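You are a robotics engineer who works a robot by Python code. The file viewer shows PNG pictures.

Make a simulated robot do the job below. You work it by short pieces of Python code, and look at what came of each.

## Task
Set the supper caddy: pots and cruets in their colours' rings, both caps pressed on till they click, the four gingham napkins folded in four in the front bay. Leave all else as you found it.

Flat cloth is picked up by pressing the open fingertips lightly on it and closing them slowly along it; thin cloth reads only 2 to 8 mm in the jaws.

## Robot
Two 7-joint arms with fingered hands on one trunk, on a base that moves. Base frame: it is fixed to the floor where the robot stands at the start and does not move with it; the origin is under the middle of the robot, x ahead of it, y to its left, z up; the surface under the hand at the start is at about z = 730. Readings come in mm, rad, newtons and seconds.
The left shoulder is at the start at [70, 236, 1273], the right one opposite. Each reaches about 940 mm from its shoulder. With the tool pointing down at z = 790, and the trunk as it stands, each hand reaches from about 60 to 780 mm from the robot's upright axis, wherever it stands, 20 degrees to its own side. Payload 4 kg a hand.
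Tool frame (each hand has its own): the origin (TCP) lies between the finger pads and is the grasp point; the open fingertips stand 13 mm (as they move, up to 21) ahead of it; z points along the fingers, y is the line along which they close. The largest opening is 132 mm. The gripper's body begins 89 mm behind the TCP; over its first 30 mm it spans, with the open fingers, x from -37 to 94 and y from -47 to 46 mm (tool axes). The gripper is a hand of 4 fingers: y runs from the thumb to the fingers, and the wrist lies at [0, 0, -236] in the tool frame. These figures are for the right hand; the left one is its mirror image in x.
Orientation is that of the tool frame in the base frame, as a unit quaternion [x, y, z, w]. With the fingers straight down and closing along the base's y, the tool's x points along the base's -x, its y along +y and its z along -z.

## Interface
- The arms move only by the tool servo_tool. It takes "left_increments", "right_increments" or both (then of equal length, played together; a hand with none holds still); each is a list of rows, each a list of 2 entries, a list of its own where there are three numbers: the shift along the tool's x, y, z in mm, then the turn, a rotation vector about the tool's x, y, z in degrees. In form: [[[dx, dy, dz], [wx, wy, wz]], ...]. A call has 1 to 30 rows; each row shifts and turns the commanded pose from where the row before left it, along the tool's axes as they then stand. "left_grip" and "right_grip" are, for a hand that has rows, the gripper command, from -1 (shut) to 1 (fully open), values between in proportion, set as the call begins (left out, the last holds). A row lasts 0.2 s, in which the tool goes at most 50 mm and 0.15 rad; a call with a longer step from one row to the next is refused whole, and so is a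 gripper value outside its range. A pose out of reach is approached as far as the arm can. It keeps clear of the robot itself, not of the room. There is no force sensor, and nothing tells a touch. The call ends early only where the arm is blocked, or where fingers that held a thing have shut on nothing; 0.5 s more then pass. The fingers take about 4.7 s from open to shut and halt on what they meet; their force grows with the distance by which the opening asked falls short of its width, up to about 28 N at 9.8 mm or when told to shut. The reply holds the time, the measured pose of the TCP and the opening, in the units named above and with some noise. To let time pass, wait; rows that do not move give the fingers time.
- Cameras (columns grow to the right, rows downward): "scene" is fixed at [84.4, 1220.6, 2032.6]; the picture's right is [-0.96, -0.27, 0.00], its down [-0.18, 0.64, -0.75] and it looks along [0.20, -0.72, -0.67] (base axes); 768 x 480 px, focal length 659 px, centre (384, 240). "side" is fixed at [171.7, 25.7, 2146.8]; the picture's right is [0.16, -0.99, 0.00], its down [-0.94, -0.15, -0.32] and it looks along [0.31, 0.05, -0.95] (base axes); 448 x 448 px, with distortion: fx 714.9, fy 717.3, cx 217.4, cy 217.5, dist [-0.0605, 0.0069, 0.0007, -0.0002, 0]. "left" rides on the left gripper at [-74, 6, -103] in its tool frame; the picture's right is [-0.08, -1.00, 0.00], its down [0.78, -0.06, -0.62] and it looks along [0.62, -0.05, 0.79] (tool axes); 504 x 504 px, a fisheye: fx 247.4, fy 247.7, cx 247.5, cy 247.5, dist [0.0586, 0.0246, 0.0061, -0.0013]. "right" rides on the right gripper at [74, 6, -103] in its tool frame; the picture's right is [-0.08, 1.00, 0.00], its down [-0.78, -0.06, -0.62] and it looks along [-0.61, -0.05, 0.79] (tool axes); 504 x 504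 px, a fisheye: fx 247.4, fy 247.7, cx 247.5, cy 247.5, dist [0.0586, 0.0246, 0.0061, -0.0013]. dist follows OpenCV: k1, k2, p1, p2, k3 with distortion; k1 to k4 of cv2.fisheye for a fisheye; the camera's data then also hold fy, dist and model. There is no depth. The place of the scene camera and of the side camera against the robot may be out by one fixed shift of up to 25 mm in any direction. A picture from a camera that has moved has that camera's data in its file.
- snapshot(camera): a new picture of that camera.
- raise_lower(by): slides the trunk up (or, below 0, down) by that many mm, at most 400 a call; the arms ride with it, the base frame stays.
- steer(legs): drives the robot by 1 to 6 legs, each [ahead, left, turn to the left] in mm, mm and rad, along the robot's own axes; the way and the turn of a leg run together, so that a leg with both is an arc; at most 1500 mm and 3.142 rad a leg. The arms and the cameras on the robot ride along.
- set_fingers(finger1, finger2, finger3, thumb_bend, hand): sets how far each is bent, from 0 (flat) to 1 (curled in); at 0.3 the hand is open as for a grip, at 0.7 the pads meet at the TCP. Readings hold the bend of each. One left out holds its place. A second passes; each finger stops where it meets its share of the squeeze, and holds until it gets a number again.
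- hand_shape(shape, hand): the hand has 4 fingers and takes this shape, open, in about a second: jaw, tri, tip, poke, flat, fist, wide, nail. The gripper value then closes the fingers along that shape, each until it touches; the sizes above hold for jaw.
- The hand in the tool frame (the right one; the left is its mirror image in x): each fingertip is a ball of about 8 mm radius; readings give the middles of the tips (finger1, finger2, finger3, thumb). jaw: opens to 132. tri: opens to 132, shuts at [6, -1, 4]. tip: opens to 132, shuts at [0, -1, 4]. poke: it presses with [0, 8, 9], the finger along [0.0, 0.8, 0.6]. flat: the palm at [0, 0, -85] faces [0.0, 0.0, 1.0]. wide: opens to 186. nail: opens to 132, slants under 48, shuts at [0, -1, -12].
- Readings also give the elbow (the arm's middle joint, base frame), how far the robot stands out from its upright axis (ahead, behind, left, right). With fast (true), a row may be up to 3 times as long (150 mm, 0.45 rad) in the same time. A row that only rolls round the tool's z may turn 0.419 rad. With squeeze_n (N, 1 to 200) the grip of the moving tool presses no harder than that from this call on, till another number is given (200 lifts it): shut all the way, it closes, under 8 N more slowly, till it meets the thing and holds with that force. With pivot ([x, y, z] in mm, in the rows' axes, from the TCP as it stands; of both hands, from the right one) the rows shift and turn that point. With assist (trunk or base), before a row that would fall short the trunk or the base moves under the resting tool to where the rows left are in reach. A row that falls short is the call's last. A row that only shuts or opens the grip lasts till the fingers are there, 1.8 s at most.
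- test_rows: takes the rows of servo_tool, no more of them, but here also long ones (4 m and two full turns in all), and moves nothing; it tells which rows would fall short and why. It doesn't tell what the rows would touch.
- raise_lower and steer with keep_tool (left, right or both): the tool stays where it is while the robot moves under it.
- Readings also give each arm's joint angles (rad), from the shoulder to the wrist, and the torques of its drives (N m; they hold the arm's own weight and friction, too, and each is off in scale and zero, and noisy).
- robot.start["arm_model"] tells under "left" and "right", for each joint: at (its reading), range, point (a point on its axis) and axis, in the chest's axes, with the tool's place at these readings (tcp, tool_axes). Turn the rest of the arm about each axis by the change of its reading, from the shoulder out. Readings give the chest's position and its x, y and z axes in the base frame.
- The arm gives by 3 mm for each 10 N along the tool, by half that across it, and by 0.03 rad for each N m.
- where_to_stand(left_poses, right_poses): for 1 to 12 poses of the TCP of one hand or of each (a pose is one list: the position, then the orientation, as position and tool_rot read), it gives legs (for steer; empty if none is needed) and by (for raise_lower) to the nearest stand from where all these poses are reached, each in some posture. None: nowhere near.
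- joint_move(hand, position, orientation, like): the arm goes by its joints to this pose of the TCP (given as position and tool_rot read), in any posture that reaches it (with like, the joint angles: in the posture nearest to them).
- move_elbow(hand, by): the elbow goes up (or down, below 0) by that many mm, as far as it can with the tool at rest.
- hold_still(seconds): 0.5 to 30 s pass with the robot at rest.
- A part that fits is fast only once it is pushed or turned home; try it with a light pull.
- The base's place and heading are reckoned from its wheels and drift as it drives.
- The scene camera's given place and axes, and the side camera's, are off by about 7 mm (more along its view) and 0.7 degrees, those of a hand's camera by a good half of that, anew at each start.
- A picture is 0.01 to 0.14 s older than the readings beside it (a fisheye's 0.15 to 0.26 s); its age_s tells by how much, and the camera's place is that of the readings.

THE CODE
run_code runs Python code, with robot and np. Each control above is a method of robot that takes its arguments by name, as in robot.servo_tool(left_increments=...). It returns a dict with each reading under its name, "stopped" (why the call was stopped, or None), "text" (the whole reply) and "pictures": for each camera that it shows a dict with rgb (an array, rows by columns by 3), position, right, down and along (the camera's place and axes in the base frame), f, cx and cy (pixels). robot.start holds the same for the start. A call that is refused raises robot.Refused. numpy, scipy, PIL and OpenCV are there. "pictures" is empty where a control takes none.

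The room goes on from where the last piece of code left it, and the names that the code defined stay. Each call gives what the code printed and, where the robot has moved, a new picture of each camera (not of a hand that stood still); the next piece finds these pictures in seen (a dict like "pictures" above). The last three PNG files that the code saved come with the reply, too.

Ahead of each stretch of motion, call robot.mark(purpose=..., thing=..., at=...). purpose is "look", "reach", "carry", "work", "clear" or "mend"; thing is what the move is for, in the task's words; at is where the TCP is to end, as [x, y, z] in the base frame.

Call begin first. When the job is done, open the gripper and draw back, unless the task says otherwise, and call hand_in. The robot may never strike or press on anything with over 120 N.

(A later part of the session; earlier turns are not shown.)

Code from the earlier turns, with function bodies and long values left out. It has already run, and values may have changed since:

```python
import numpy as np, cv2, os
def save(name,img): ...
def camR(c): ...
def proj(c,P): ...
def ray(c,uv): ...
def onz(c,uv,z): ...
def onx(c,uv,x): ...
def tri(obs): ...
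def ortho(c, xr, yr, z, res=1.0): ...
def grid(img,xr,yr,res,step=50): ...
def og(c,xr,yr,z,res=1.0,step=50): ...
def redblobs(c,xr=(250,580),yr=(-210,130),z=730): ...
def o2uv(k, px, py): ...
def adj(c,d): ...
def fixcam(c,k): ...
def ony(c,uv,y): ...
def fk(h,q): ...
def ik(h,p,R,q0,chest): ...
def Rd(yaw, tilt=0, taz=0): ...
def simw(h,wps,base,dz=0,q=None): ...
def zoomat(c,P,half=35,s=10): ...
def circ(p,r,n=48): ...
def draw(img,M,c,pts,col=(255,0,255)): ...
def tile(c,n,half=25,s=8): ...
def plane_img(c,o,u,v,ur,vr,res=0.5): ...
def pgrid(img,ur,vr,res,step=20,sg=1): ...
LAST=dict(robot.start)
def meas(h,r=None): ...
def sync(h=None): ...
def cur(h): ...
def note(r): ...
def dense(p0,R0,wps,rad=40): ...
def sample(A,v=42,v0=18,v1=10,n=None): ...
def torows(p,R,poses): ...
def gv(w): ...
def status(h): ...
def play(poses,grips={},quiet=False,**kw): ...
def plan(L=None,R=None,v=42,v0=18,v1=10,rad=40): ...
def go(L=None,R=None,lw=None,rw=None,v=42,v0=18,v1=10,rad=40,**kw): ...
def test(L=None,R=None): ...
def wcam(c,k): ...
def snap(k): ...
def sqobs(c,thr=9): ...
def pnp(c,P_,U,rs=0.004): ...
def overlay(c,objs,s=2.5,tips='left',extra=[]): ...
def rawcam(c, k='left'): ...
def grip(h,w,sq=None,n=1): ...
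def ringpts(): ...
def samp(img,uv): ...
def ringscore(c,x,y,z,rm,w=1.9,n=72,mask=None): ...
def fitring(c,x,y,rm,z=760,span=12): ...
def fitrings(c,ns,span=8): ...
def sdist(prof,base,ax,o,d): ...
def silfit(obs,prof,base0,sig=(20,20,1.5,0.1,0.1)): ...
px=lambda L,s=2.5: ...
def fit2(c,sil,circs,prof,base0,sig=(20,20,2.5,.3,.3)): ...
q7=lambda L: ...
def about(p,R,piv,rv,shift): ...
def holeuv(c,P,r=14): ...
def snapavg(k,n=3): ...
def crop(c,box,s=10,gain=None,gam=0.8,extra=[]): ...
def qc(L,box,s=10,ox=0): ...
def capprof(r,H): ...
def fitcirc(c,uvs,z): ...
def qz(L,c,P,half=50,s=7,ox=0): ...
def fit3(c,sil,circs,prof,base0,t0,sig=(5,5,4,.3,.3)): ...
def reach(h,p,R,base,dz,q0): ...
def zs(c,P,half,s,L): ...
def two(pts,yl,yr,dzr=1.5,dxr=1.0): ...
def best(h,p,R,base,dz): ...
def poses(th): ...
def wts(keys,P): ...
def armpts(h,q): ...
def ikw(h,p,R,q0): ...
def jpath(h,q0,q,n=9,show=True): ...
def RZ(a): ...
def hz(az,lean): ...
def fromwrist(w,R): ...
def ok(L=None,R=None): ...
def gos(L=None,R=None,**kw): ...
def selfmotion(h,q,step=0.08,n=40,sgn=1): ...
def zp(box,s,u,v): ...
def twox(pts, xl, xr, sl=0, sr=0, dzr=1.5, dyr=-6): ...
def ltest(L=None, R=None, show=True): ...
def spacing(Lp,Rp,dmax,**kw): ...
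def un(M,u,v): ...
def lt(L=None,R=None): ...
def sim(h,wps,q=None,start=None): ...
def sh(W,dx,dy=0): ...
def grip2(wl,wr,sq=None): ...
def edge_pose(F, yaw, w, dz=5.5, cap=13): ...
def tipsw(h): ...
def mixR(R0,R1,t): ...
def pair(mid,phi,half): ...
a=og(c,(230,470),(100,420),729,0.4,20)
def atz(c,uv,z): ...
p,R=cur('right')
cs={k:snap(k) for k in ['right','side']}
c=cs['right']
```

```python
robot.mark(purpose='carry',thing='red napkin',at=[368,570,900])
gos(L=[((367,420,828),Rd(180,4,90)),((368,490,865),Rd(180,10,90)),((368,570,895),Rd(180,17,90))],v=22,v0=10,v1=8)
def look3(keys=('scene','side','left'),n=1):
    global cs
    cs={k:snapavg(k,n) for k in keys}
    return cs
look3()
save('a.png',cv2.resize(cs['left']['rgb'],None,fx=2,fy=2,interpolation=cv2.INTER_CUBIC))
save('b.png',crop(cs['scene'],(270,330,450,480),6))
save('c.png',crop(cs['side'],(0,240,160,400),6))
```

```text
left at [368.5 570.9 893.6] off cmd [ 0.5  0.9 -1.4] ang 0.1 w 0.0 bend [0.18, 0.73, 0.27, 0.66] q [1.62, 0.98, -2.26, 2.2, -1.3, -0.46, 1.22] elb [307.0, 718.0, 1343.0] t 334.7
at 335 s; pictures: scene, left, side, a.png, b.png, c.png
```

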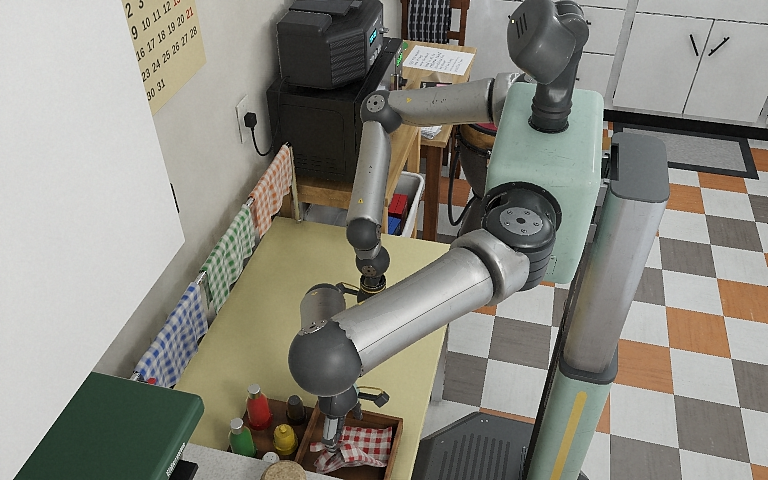

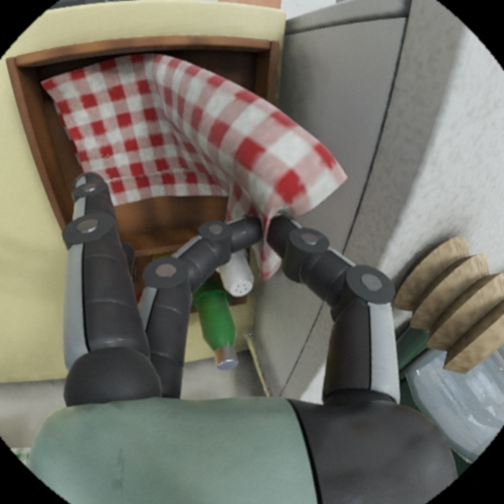

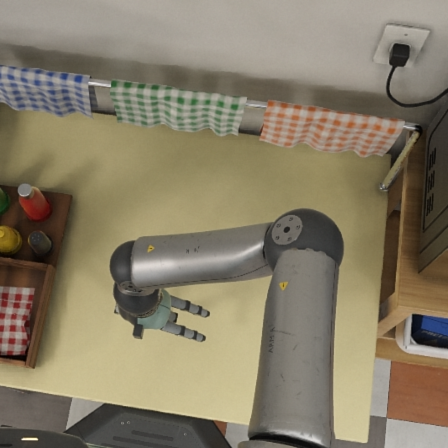

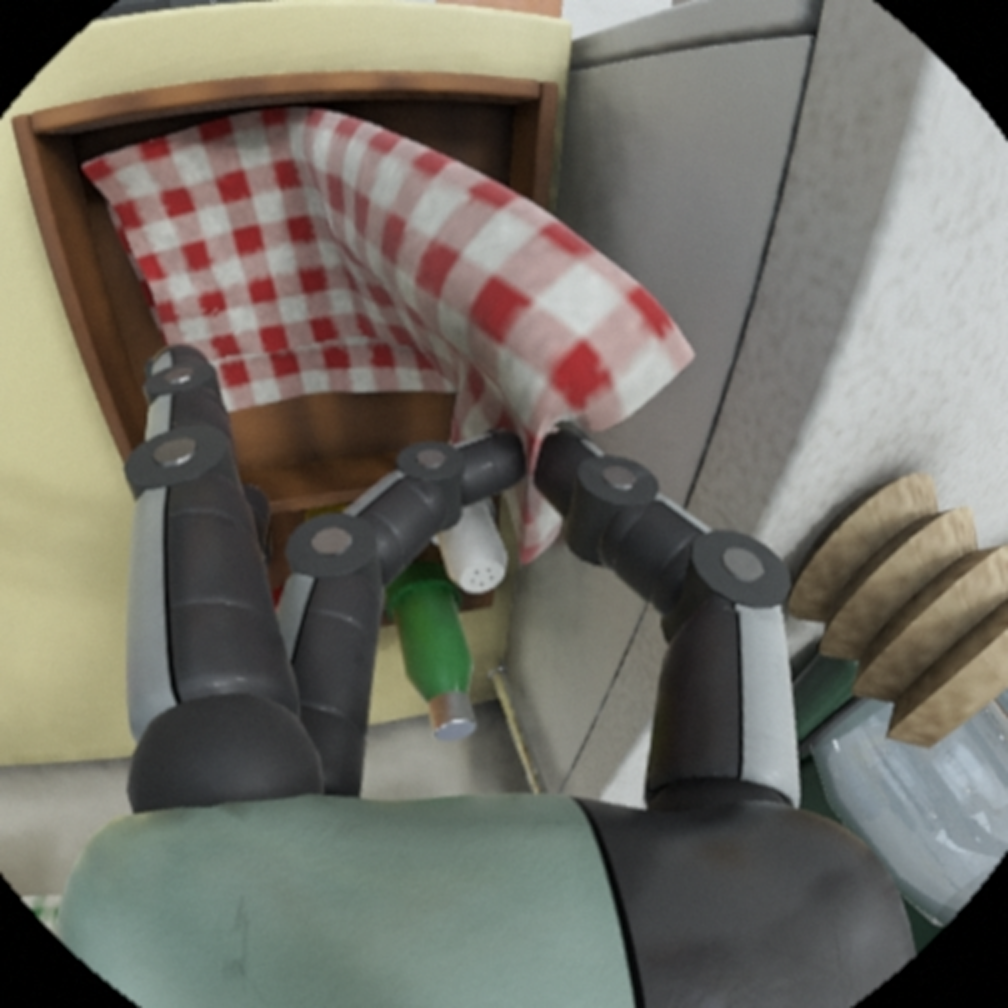

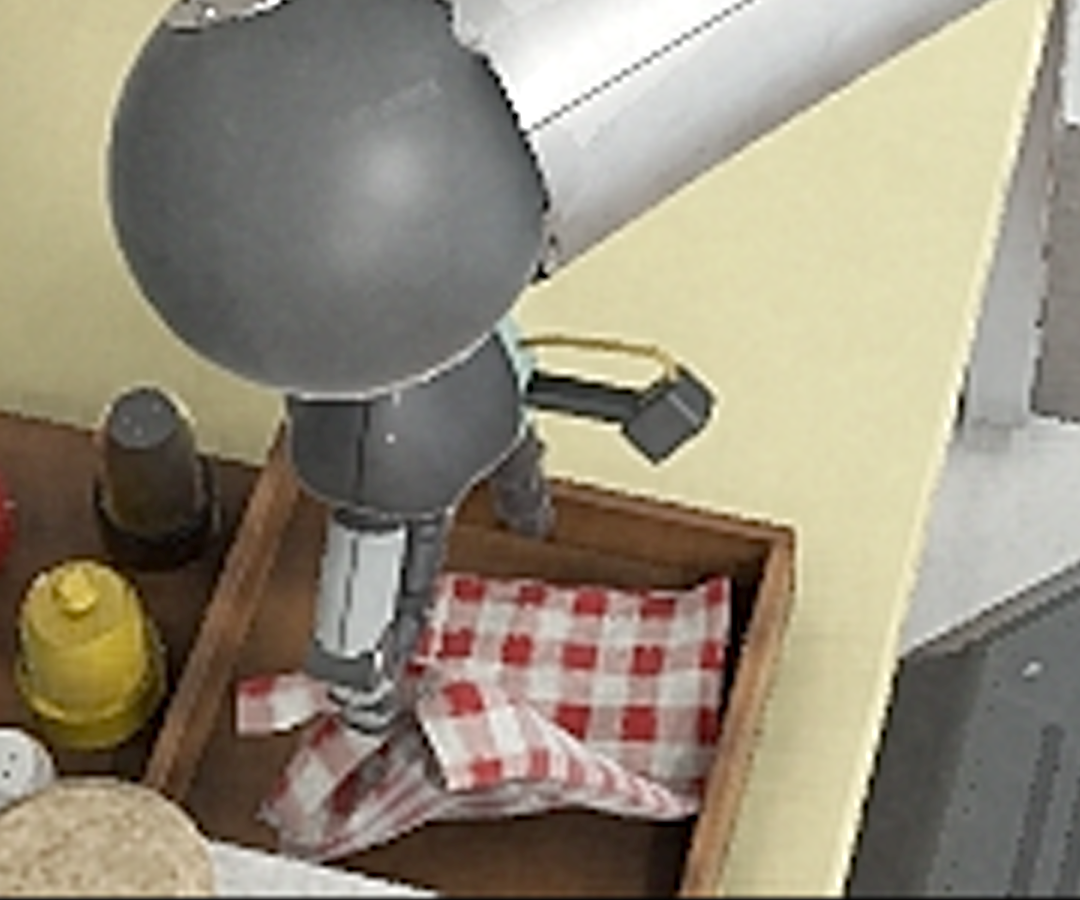

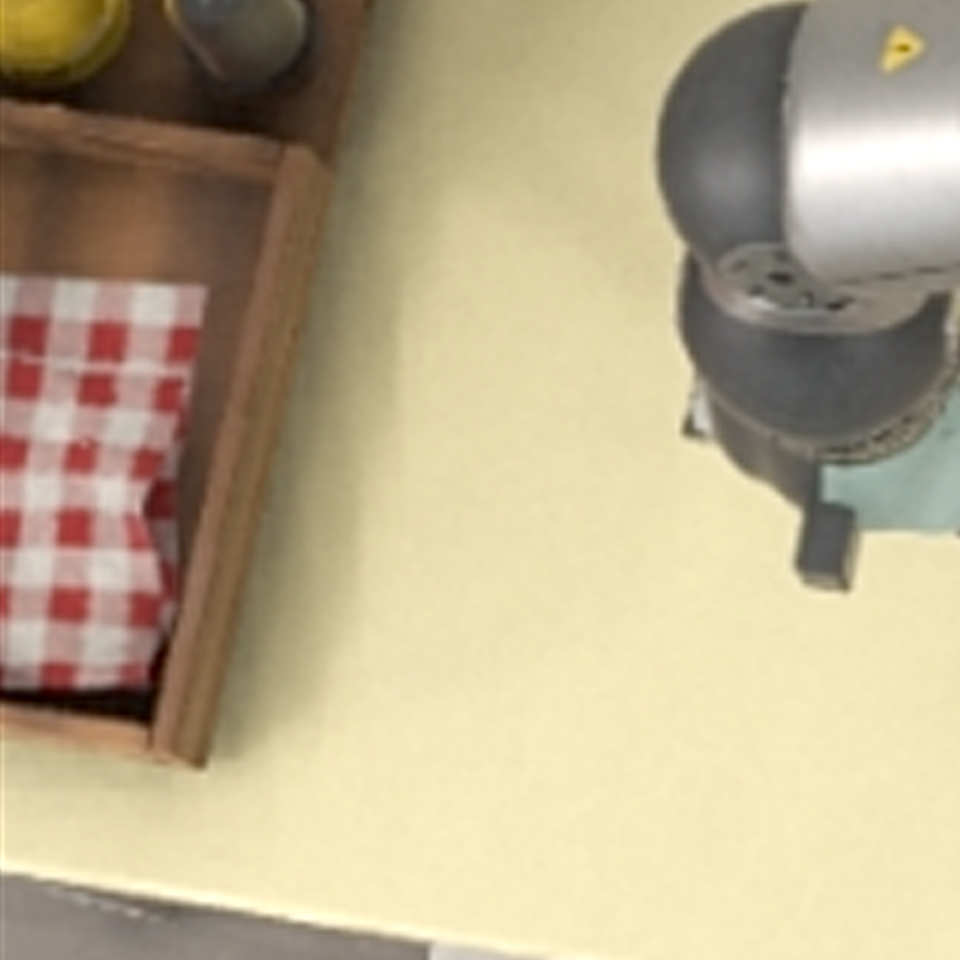

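```python
status('left'); status('right')
look3(n=2)
save('a.png',np.hstack([og(cs['left'],(250,480),(400,640),746,0.4,20),og(cs['scene'],(250,480),(400,640),746,0.4,20)]))
save('b.png',og(cs['side'],(250,480),(400,640),746,0.4,20))
```

```text
left at [368.5 570.9 893.6] off cmd [ 0.5  0.9 -1.4] ang 0.1 w 0.0 bend [0.18, 0.73, 0.27, 0.66] q [1.62, 0.98, -2.26, 2.2, -1.3, -0.46, 1.22] elb [307.0, 718.0, 1343.0] t 334.7
right at [403.1 197.3 799.8] off cmd [ 1.1  1.3 -0.2] ang 0.2 w 25.6 bend [0.01, 0.62, 0.01, 0.62] q [1.4, 0.07, -2.19, 1.7, -0.96, -0.25, -1.52] elb [435.0, -26.0, 1276.0] t 334.7
at 335 s; pictures: a.png, b.png
```

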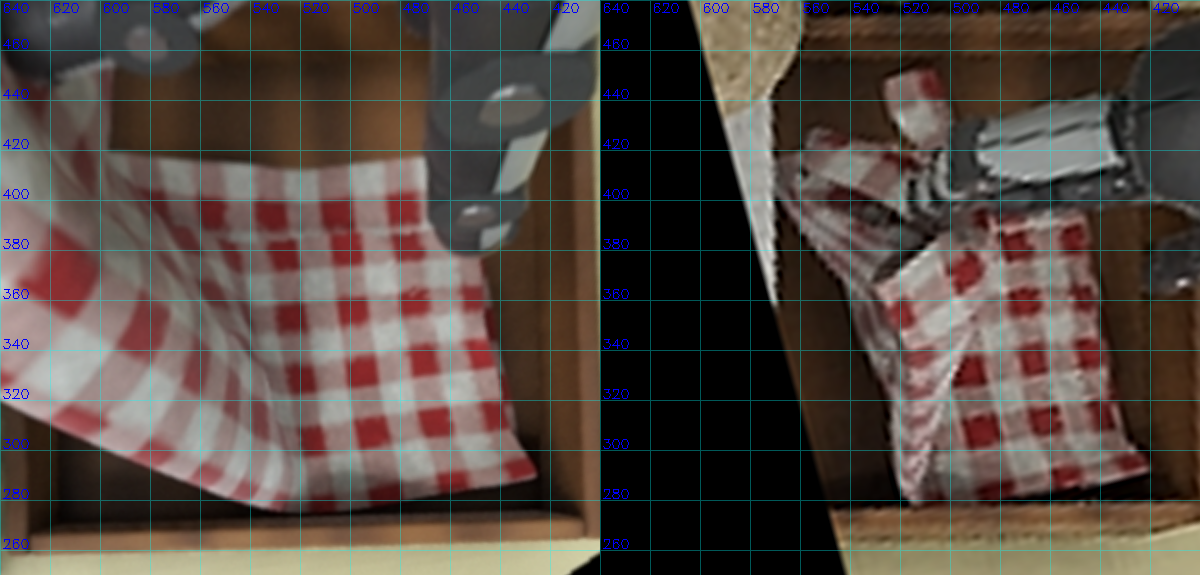

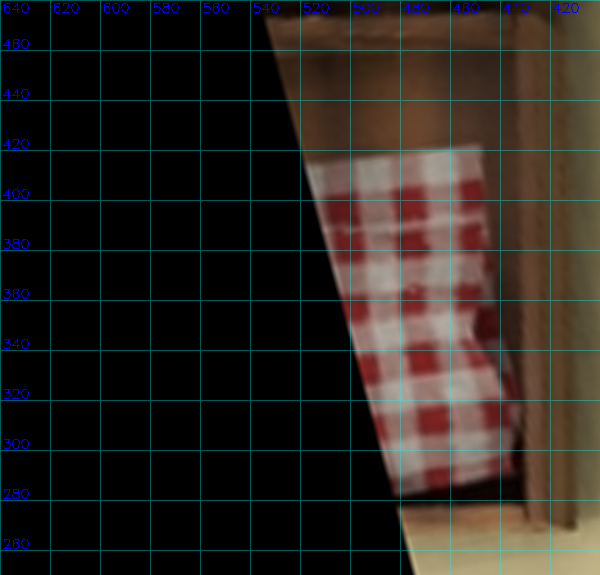

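```python
robot.mark(purpose='work',thing='red napkin',at=[376,545,832])
gos(L=[((380,589,888),Rd(180,18,90)),((380,589,852),Rd(180,18,90)),((376,545,828),Rd(180,12,90))],v=16,v0=10,v1=8,rad=15)
look3(n=2)
save('a.png',cv2.resize(cs['left']['rgb'],None,fx=2,fy=2,interpolation=cv2.INTER_CUBIC))
save('b.png',crop(cs['scene'],(270,330,450,480),6))
save('c.png',np.hstack([og(cs['left'],(250,480),(400,640),746,0.4,20),og(cs['side'],(250,480),(400,640),746,0.4,20)]))
```

```text
left at [376.9 544.2 826.4] off cmd [ 0.9 -0.8 -1.6] ang 0.3 w 0.0 bend [0.18, 0.73, 0.27, 0.66] q [1.41, 0.95, -2.18, 2.04, -1.11, -0.51, 1.06] elb [310.0, 711.0, 1299.0] t 337.1
at 338 s; pictures: scene, left, side, a.png, b.png, c.png
```

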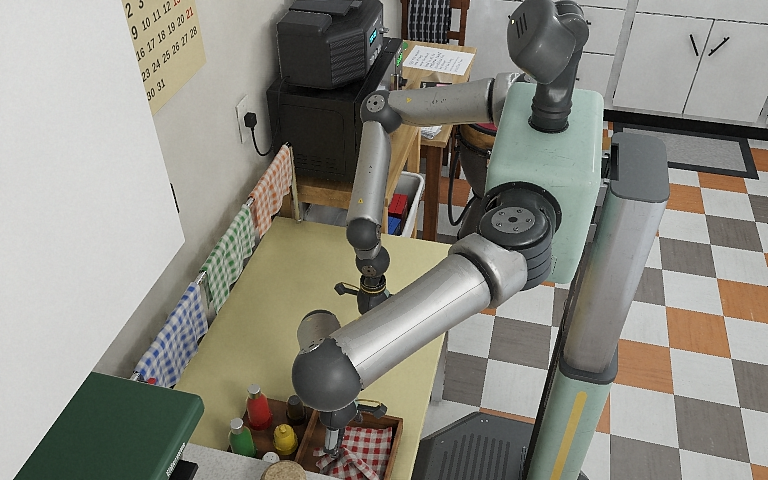

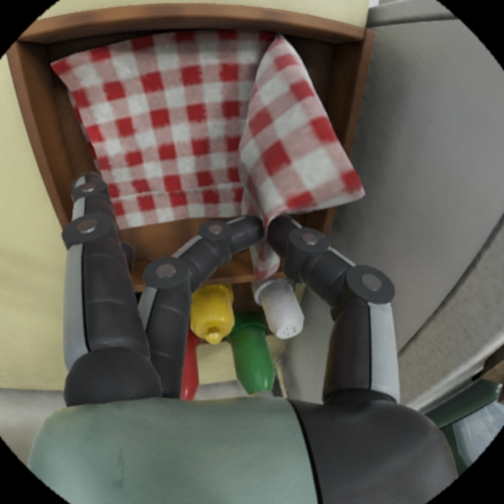

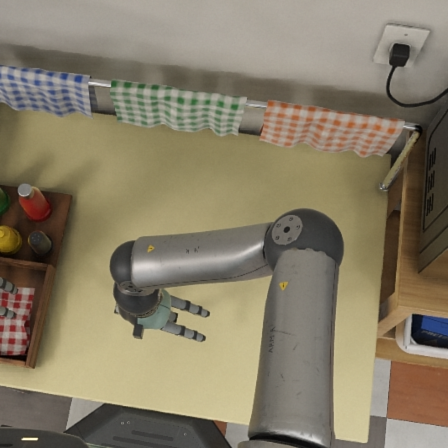

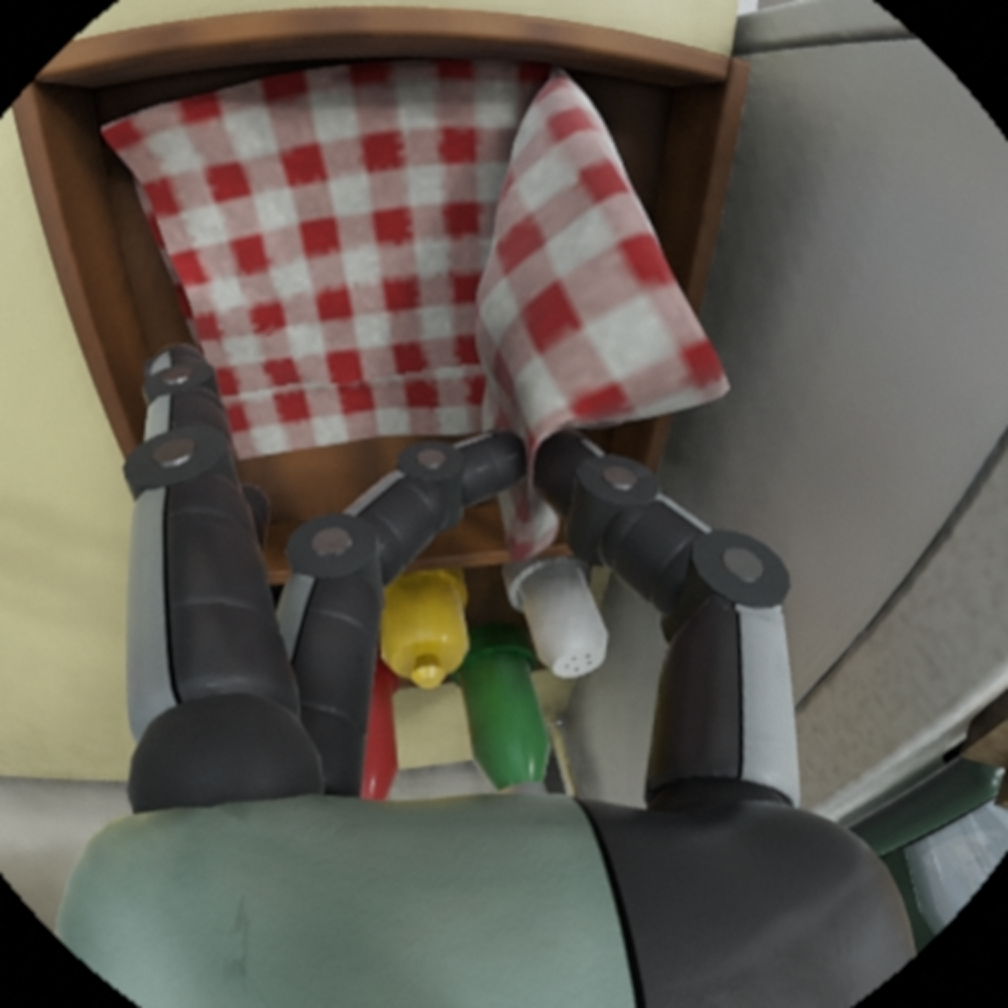

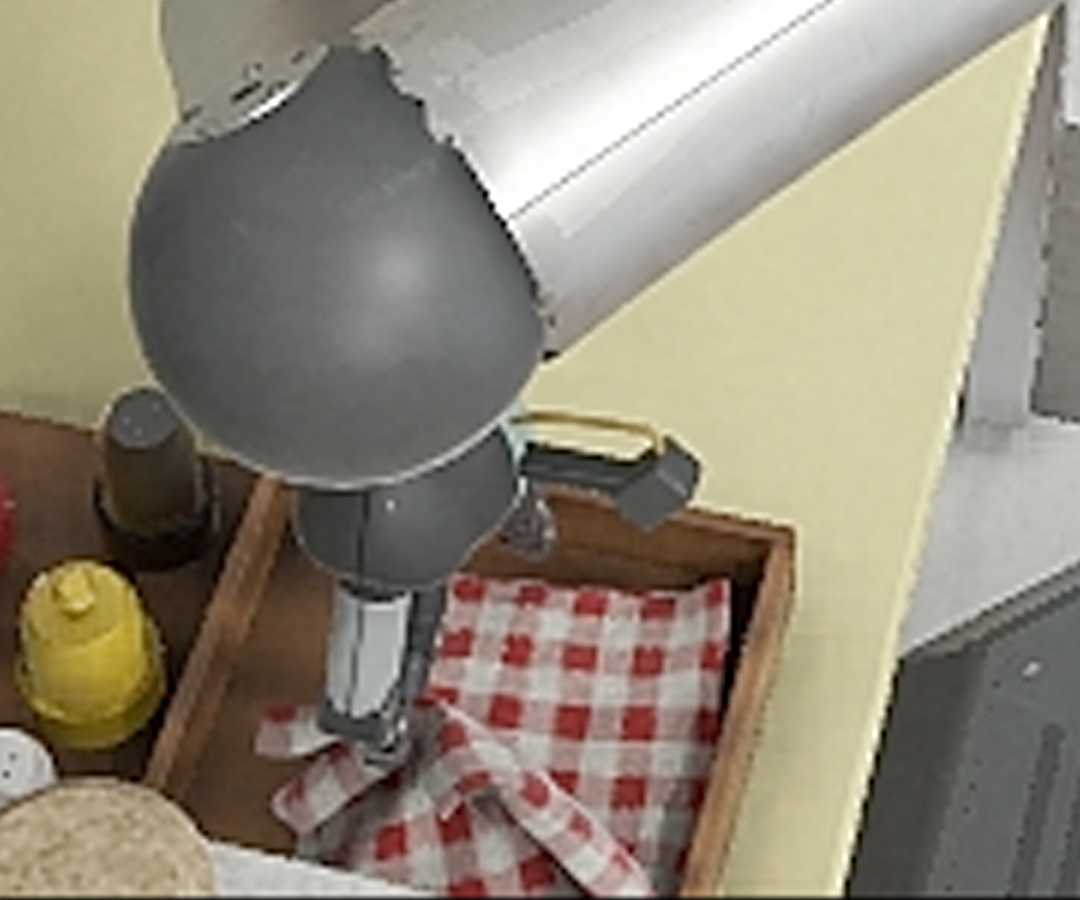

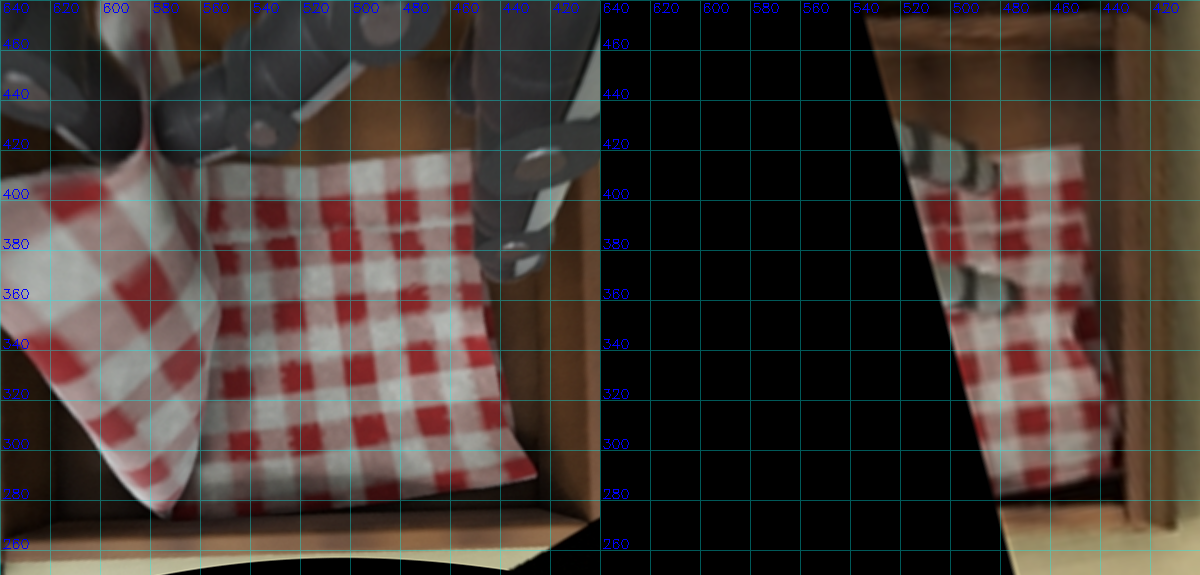

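```python
robot.mark(purpose='work',thing='red napkin',at=[357,476,791])
gos(L=[((364,510,807),Rd(180,5,90)),((357,476,792),Rd(180,0,90))],v=16,v0=10,v1=8,rad=15)
look3(n=2)
save('a.png',cv2.resize(cs['left']['rgb'],None,fx=2,fy=2,interpolation=cv2.INTER_CUBIC))
save('b.png',crop(cs['scene'],(270,330,450,480),6))
save('c.png',np.hstack([og(cs['left'],(250,480),(400,640),746,0.4,20),og(cs['side'],(250,480),(400,640),746,0.4,20)]))
```

```text
left at [357.6 475.8 790.9] off cmd [ 0.6 -0.2 -1.1] ang 0.3 w 0.0 bend [0.18, 0.73, 0.27, 0.66] q [1.29, 0.94, -2.17, 2.02, -0.86, -0.48, 0.95] elb [305.0, 709.0, 1274.0] t 339.3
at 339 s; pictures: scene, left, side, a.png, b.png, c.png
```

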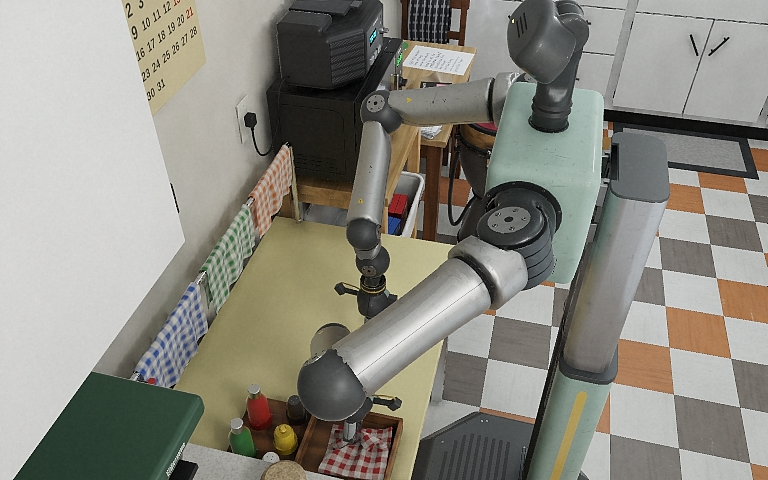

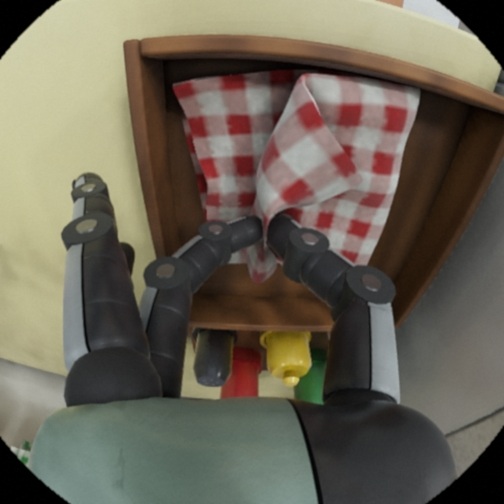

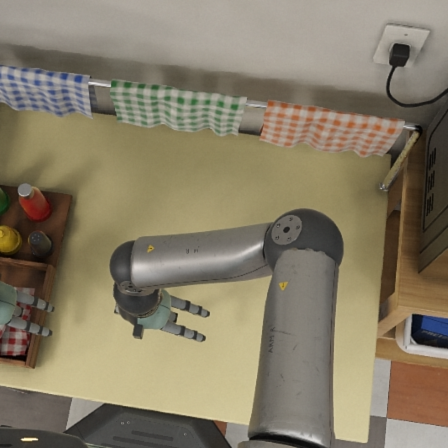

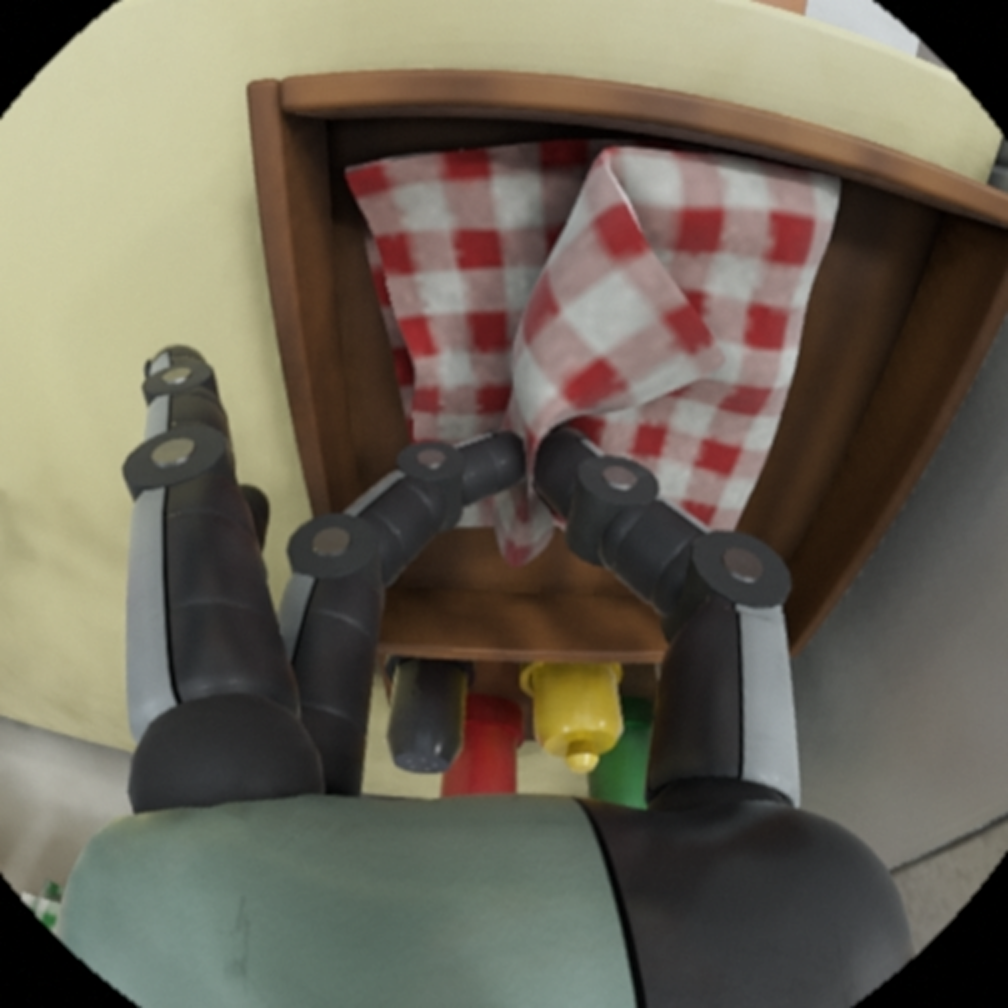

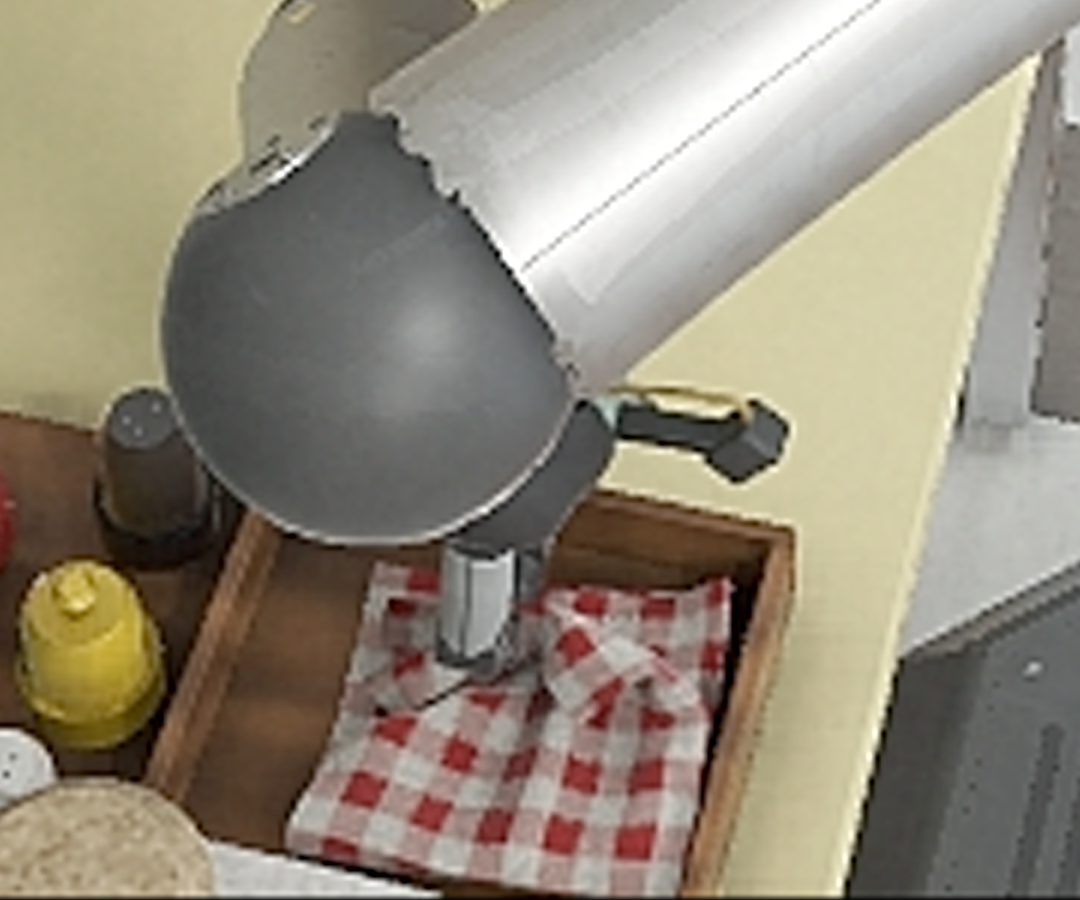

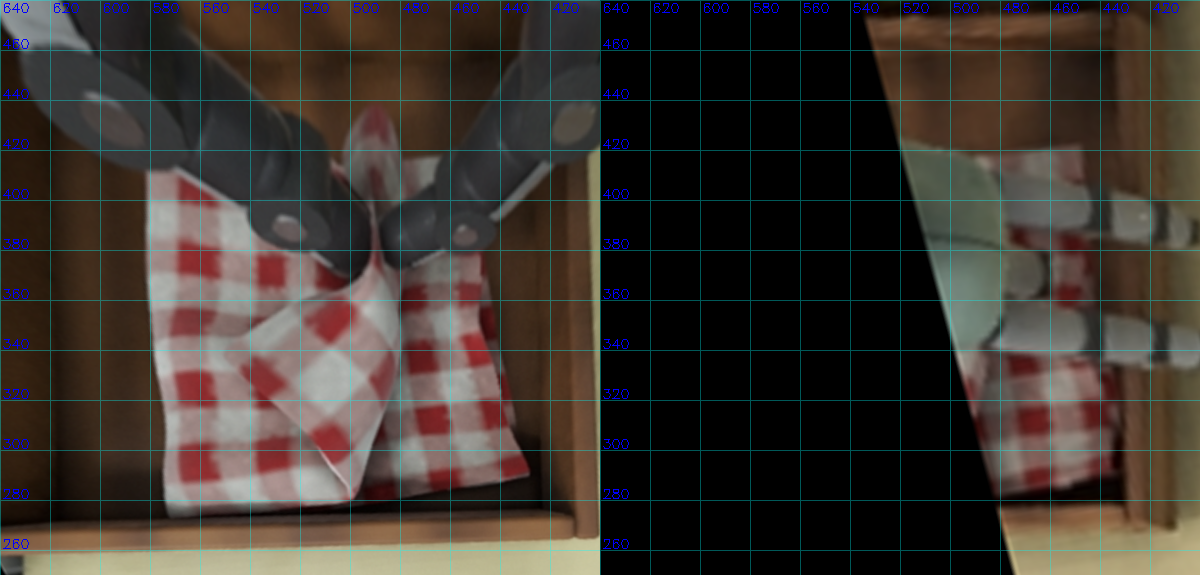

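```python
c=cs['left']; p,R=meas('left')
print(np.round(LAST['left_fingertips'],1))
def toolpt(c,uv,x,h='left'):
    p,R=meas(h); o=R.T@(c['position']-p); d=R.T@ray(c,uv); return o+d*(x-o[0])/d[0]
for n,uv,x in [('f2 dist',(432/2,458/2),-9),('f2 mid',(332/2,542/2),-11),('th dist',(620/2,477/2),-10),('th mid',(742/2,565/2),-12),('idle dist',(178/2,374/2),-32),('idle mid',(174/2,453/2),-34)]:
    print(n,toolpt(c,uv,x).round(1))
# flap corner by triangulation
print(tri([(cs['left'],(725/2,362/2)),(cs['scene'],(270+560/6,330+705/6))]))
print(tri([(cs['left'],(610/2,150/2)),(cs['scene'],(270+702/6,330+700/6))]))
save('b.png',crop(snapavg('scene',4),(310,410,405,480),11))
```

```text
[[-23.6  85.    1.8]
 [  0.4   0.3   5.2]
 [ 22.4  76.7   3.4]
 [  0.3 -16.2   4.3]]
f2 dist [ -9.   15.  -10.7]
f2 mid [-11.   29.6 -41.8]
th dist [-10.  -27.2 -15.1]
th mid [-12.  -45.1 -43.8]
idle dist [-32.   67.2 -18.6]
idle mid [-34.   48.8 -49.9]
(array([323. , 521. , 801.8]), [np.float64(3.5645417821021335), np.float64(3.564541782102113)])
(array([282.2, 493.6, 782.3]), [np.float64(0.16297972683355863), np.float64(0.16297972683357836)])
at 339 s; pictures: b.png
```

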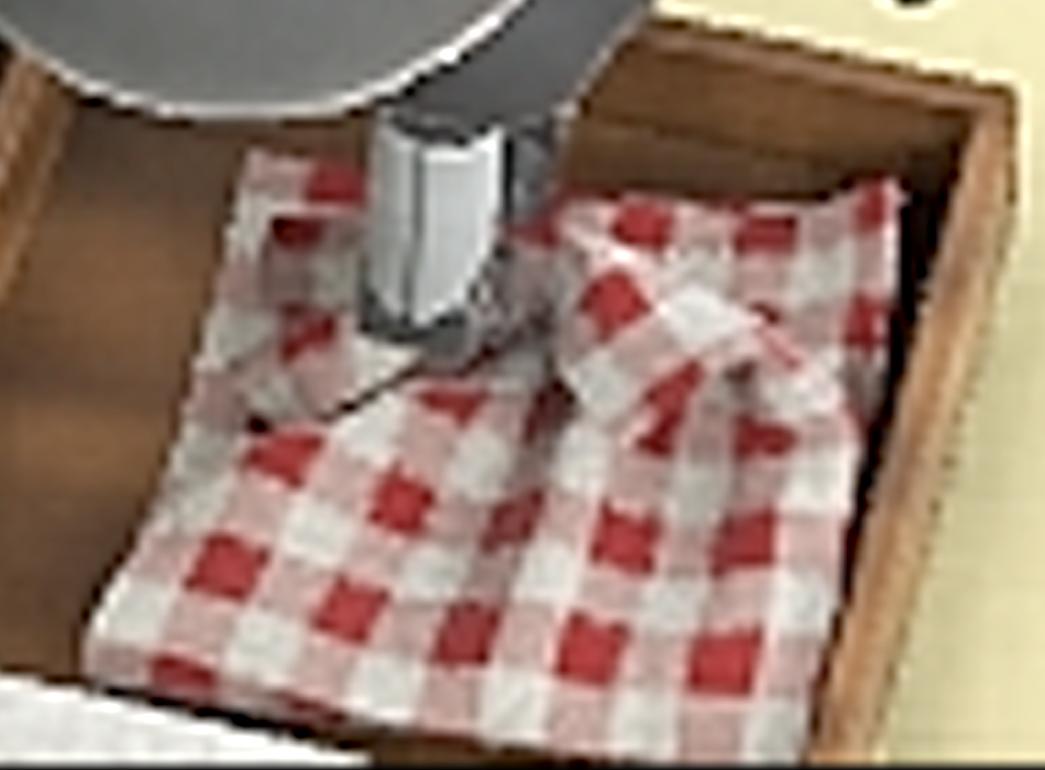

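```python
robot.mark(purpose='work',thing='red napkin',at=[353,460,769])
gos(L=[((355,464,786),Rd(180,3,90)),((353,460,769),Rd(180,6,90))],v=10,v0=8,v1=6,rad=10)
look3(n=2)
save('a.png',cv2.resize(cs['left']['rgb'],None,fx=2,fy=2,interpolation=cv2.INTER_CUBIC))
save('b.png',crop(snapavg('scene',4),(310,410,405,480),11))
save('c.png',np.hstack([og(cs['left'],(250,480),(400,640),750,0.4,20),og(cs['side'],(250,480),(400,640),750,0.4,20)]))
```

```text
left at [353.2 459.5 768.7] off cmd [ 0.2 -0.5 -0.3] ang 0.4 w 0.0 bend [0.18, 0.73, 0.27, 0.66] q [1.23, 0.78, -2.16, 1.96, -0.95, -0.56, 1.11] elb [338.0, 669.0, 1249.0] t 340.6
at 341 s; pictures: scene, left, side, a.png, b.png, c.png
```

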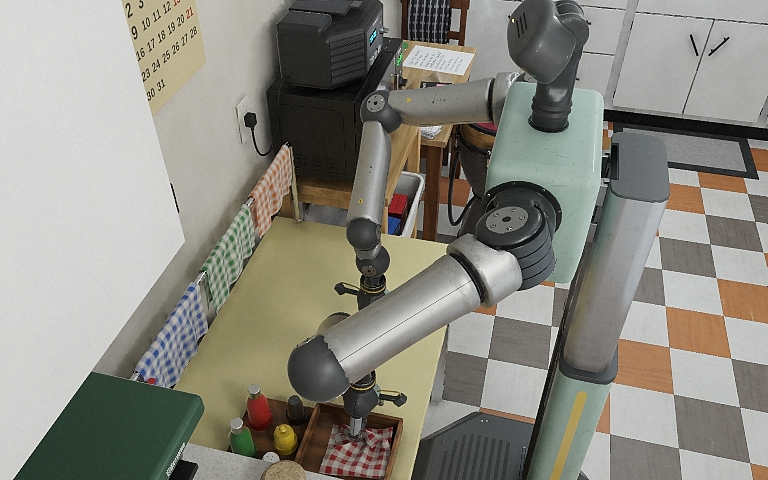

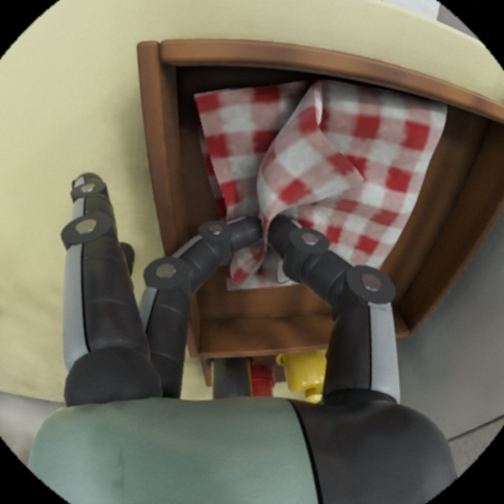

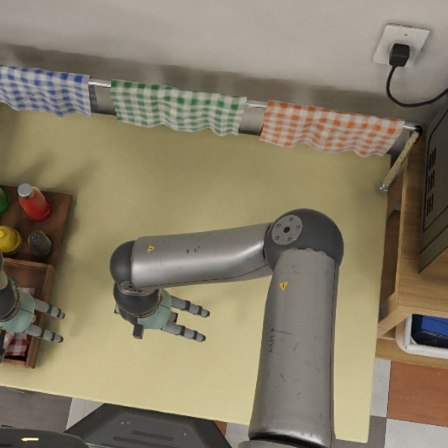

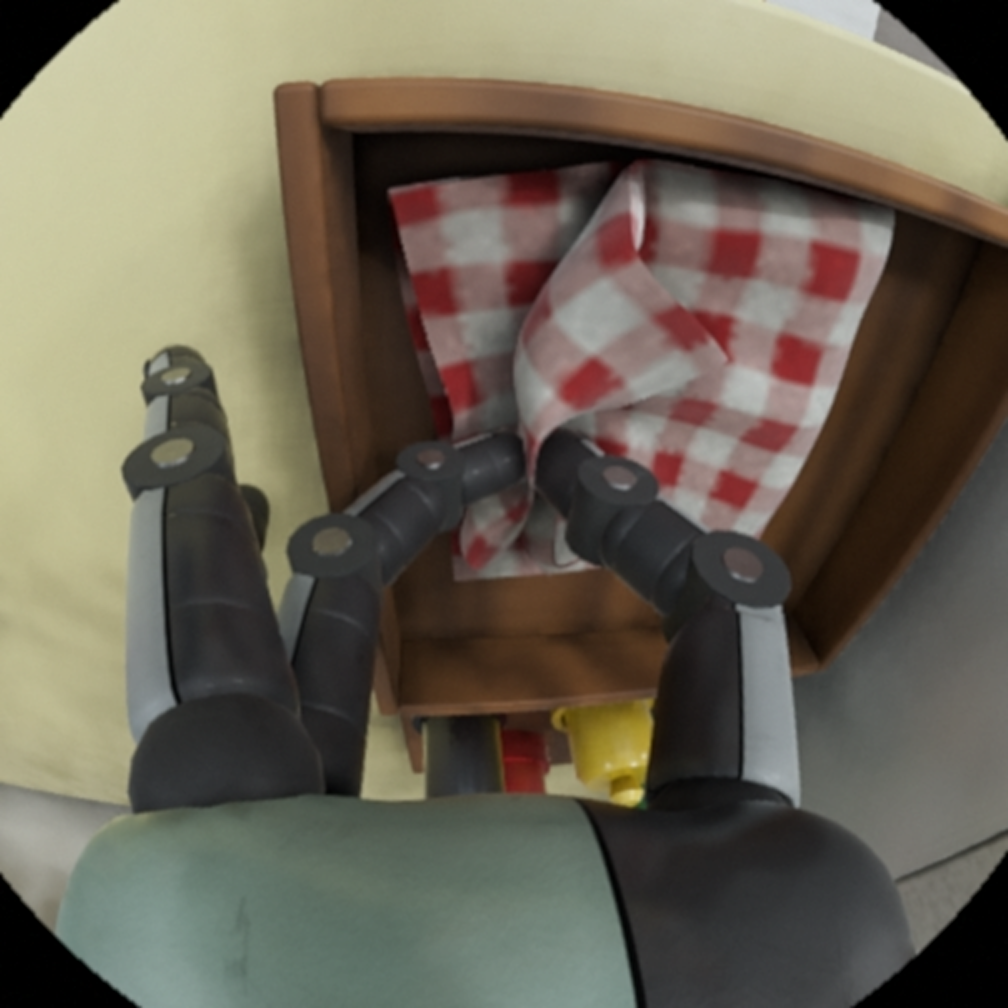

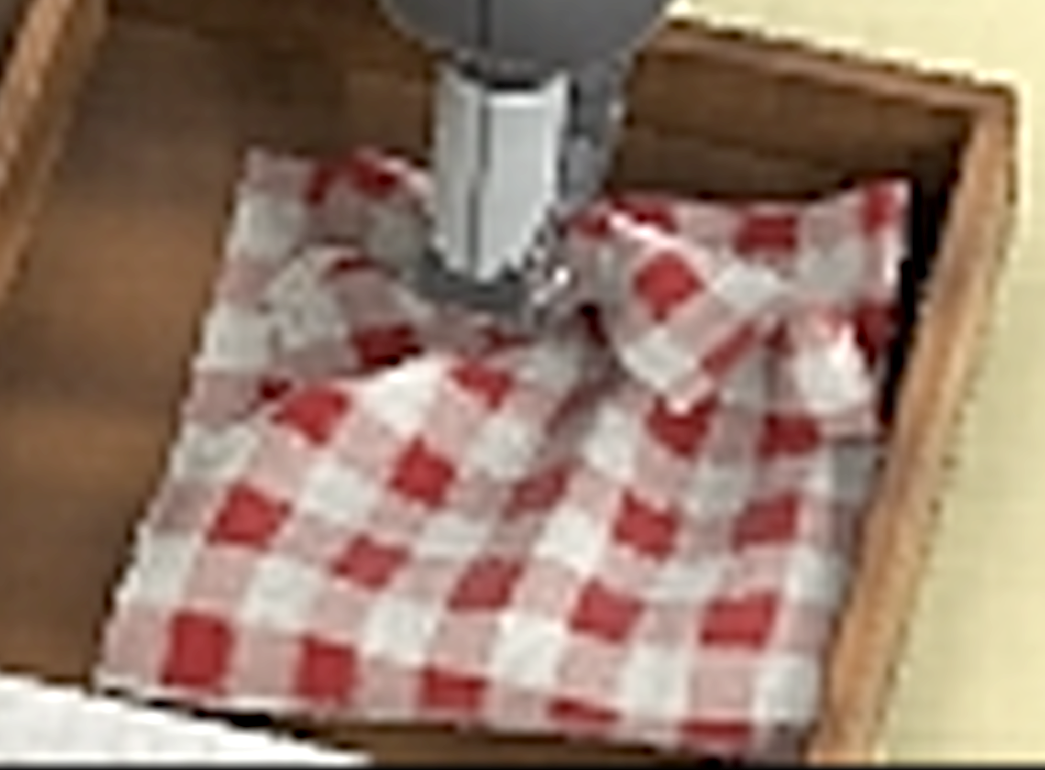

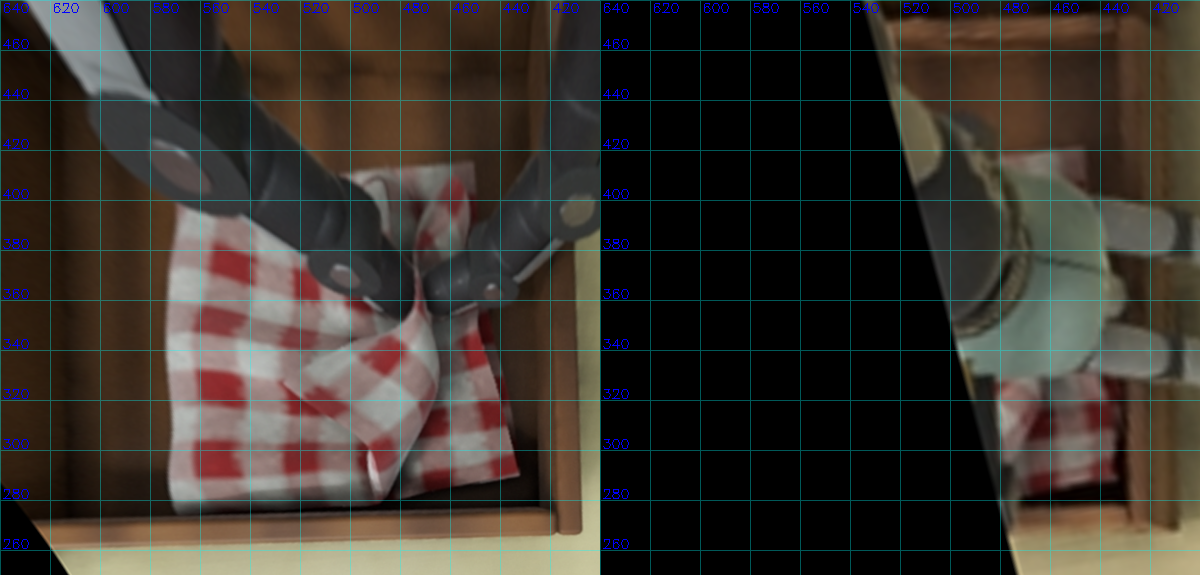

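```python
robot.mark(purpose='clear',thing='red napkin',at=[353,460,769])
grip('left',16,n=2)
look3(n=2)
save('a.png',cv2.resize(cs['left']['rgb'],None,fx=2,fy=2,interpolation=cv2.INTER_CUBIC))
save('b.png',crop(snapavg('scene',4),(310,410,405,480),11))
print(np.round(LAST['left_fingertips'],1))
```

```text
left grip -> 17.6 [0.01, 0.66, 0.02, 0.65] None t 342.2
[[-24.  103.1 -11.4]
 [  0.1  15.2   3.5]
 [ 23.3 102.  -11.8]
 [ -0.7 -17.8   3.6]]
at 343 s; pictures: scene, left, side, a.png, b.png
```

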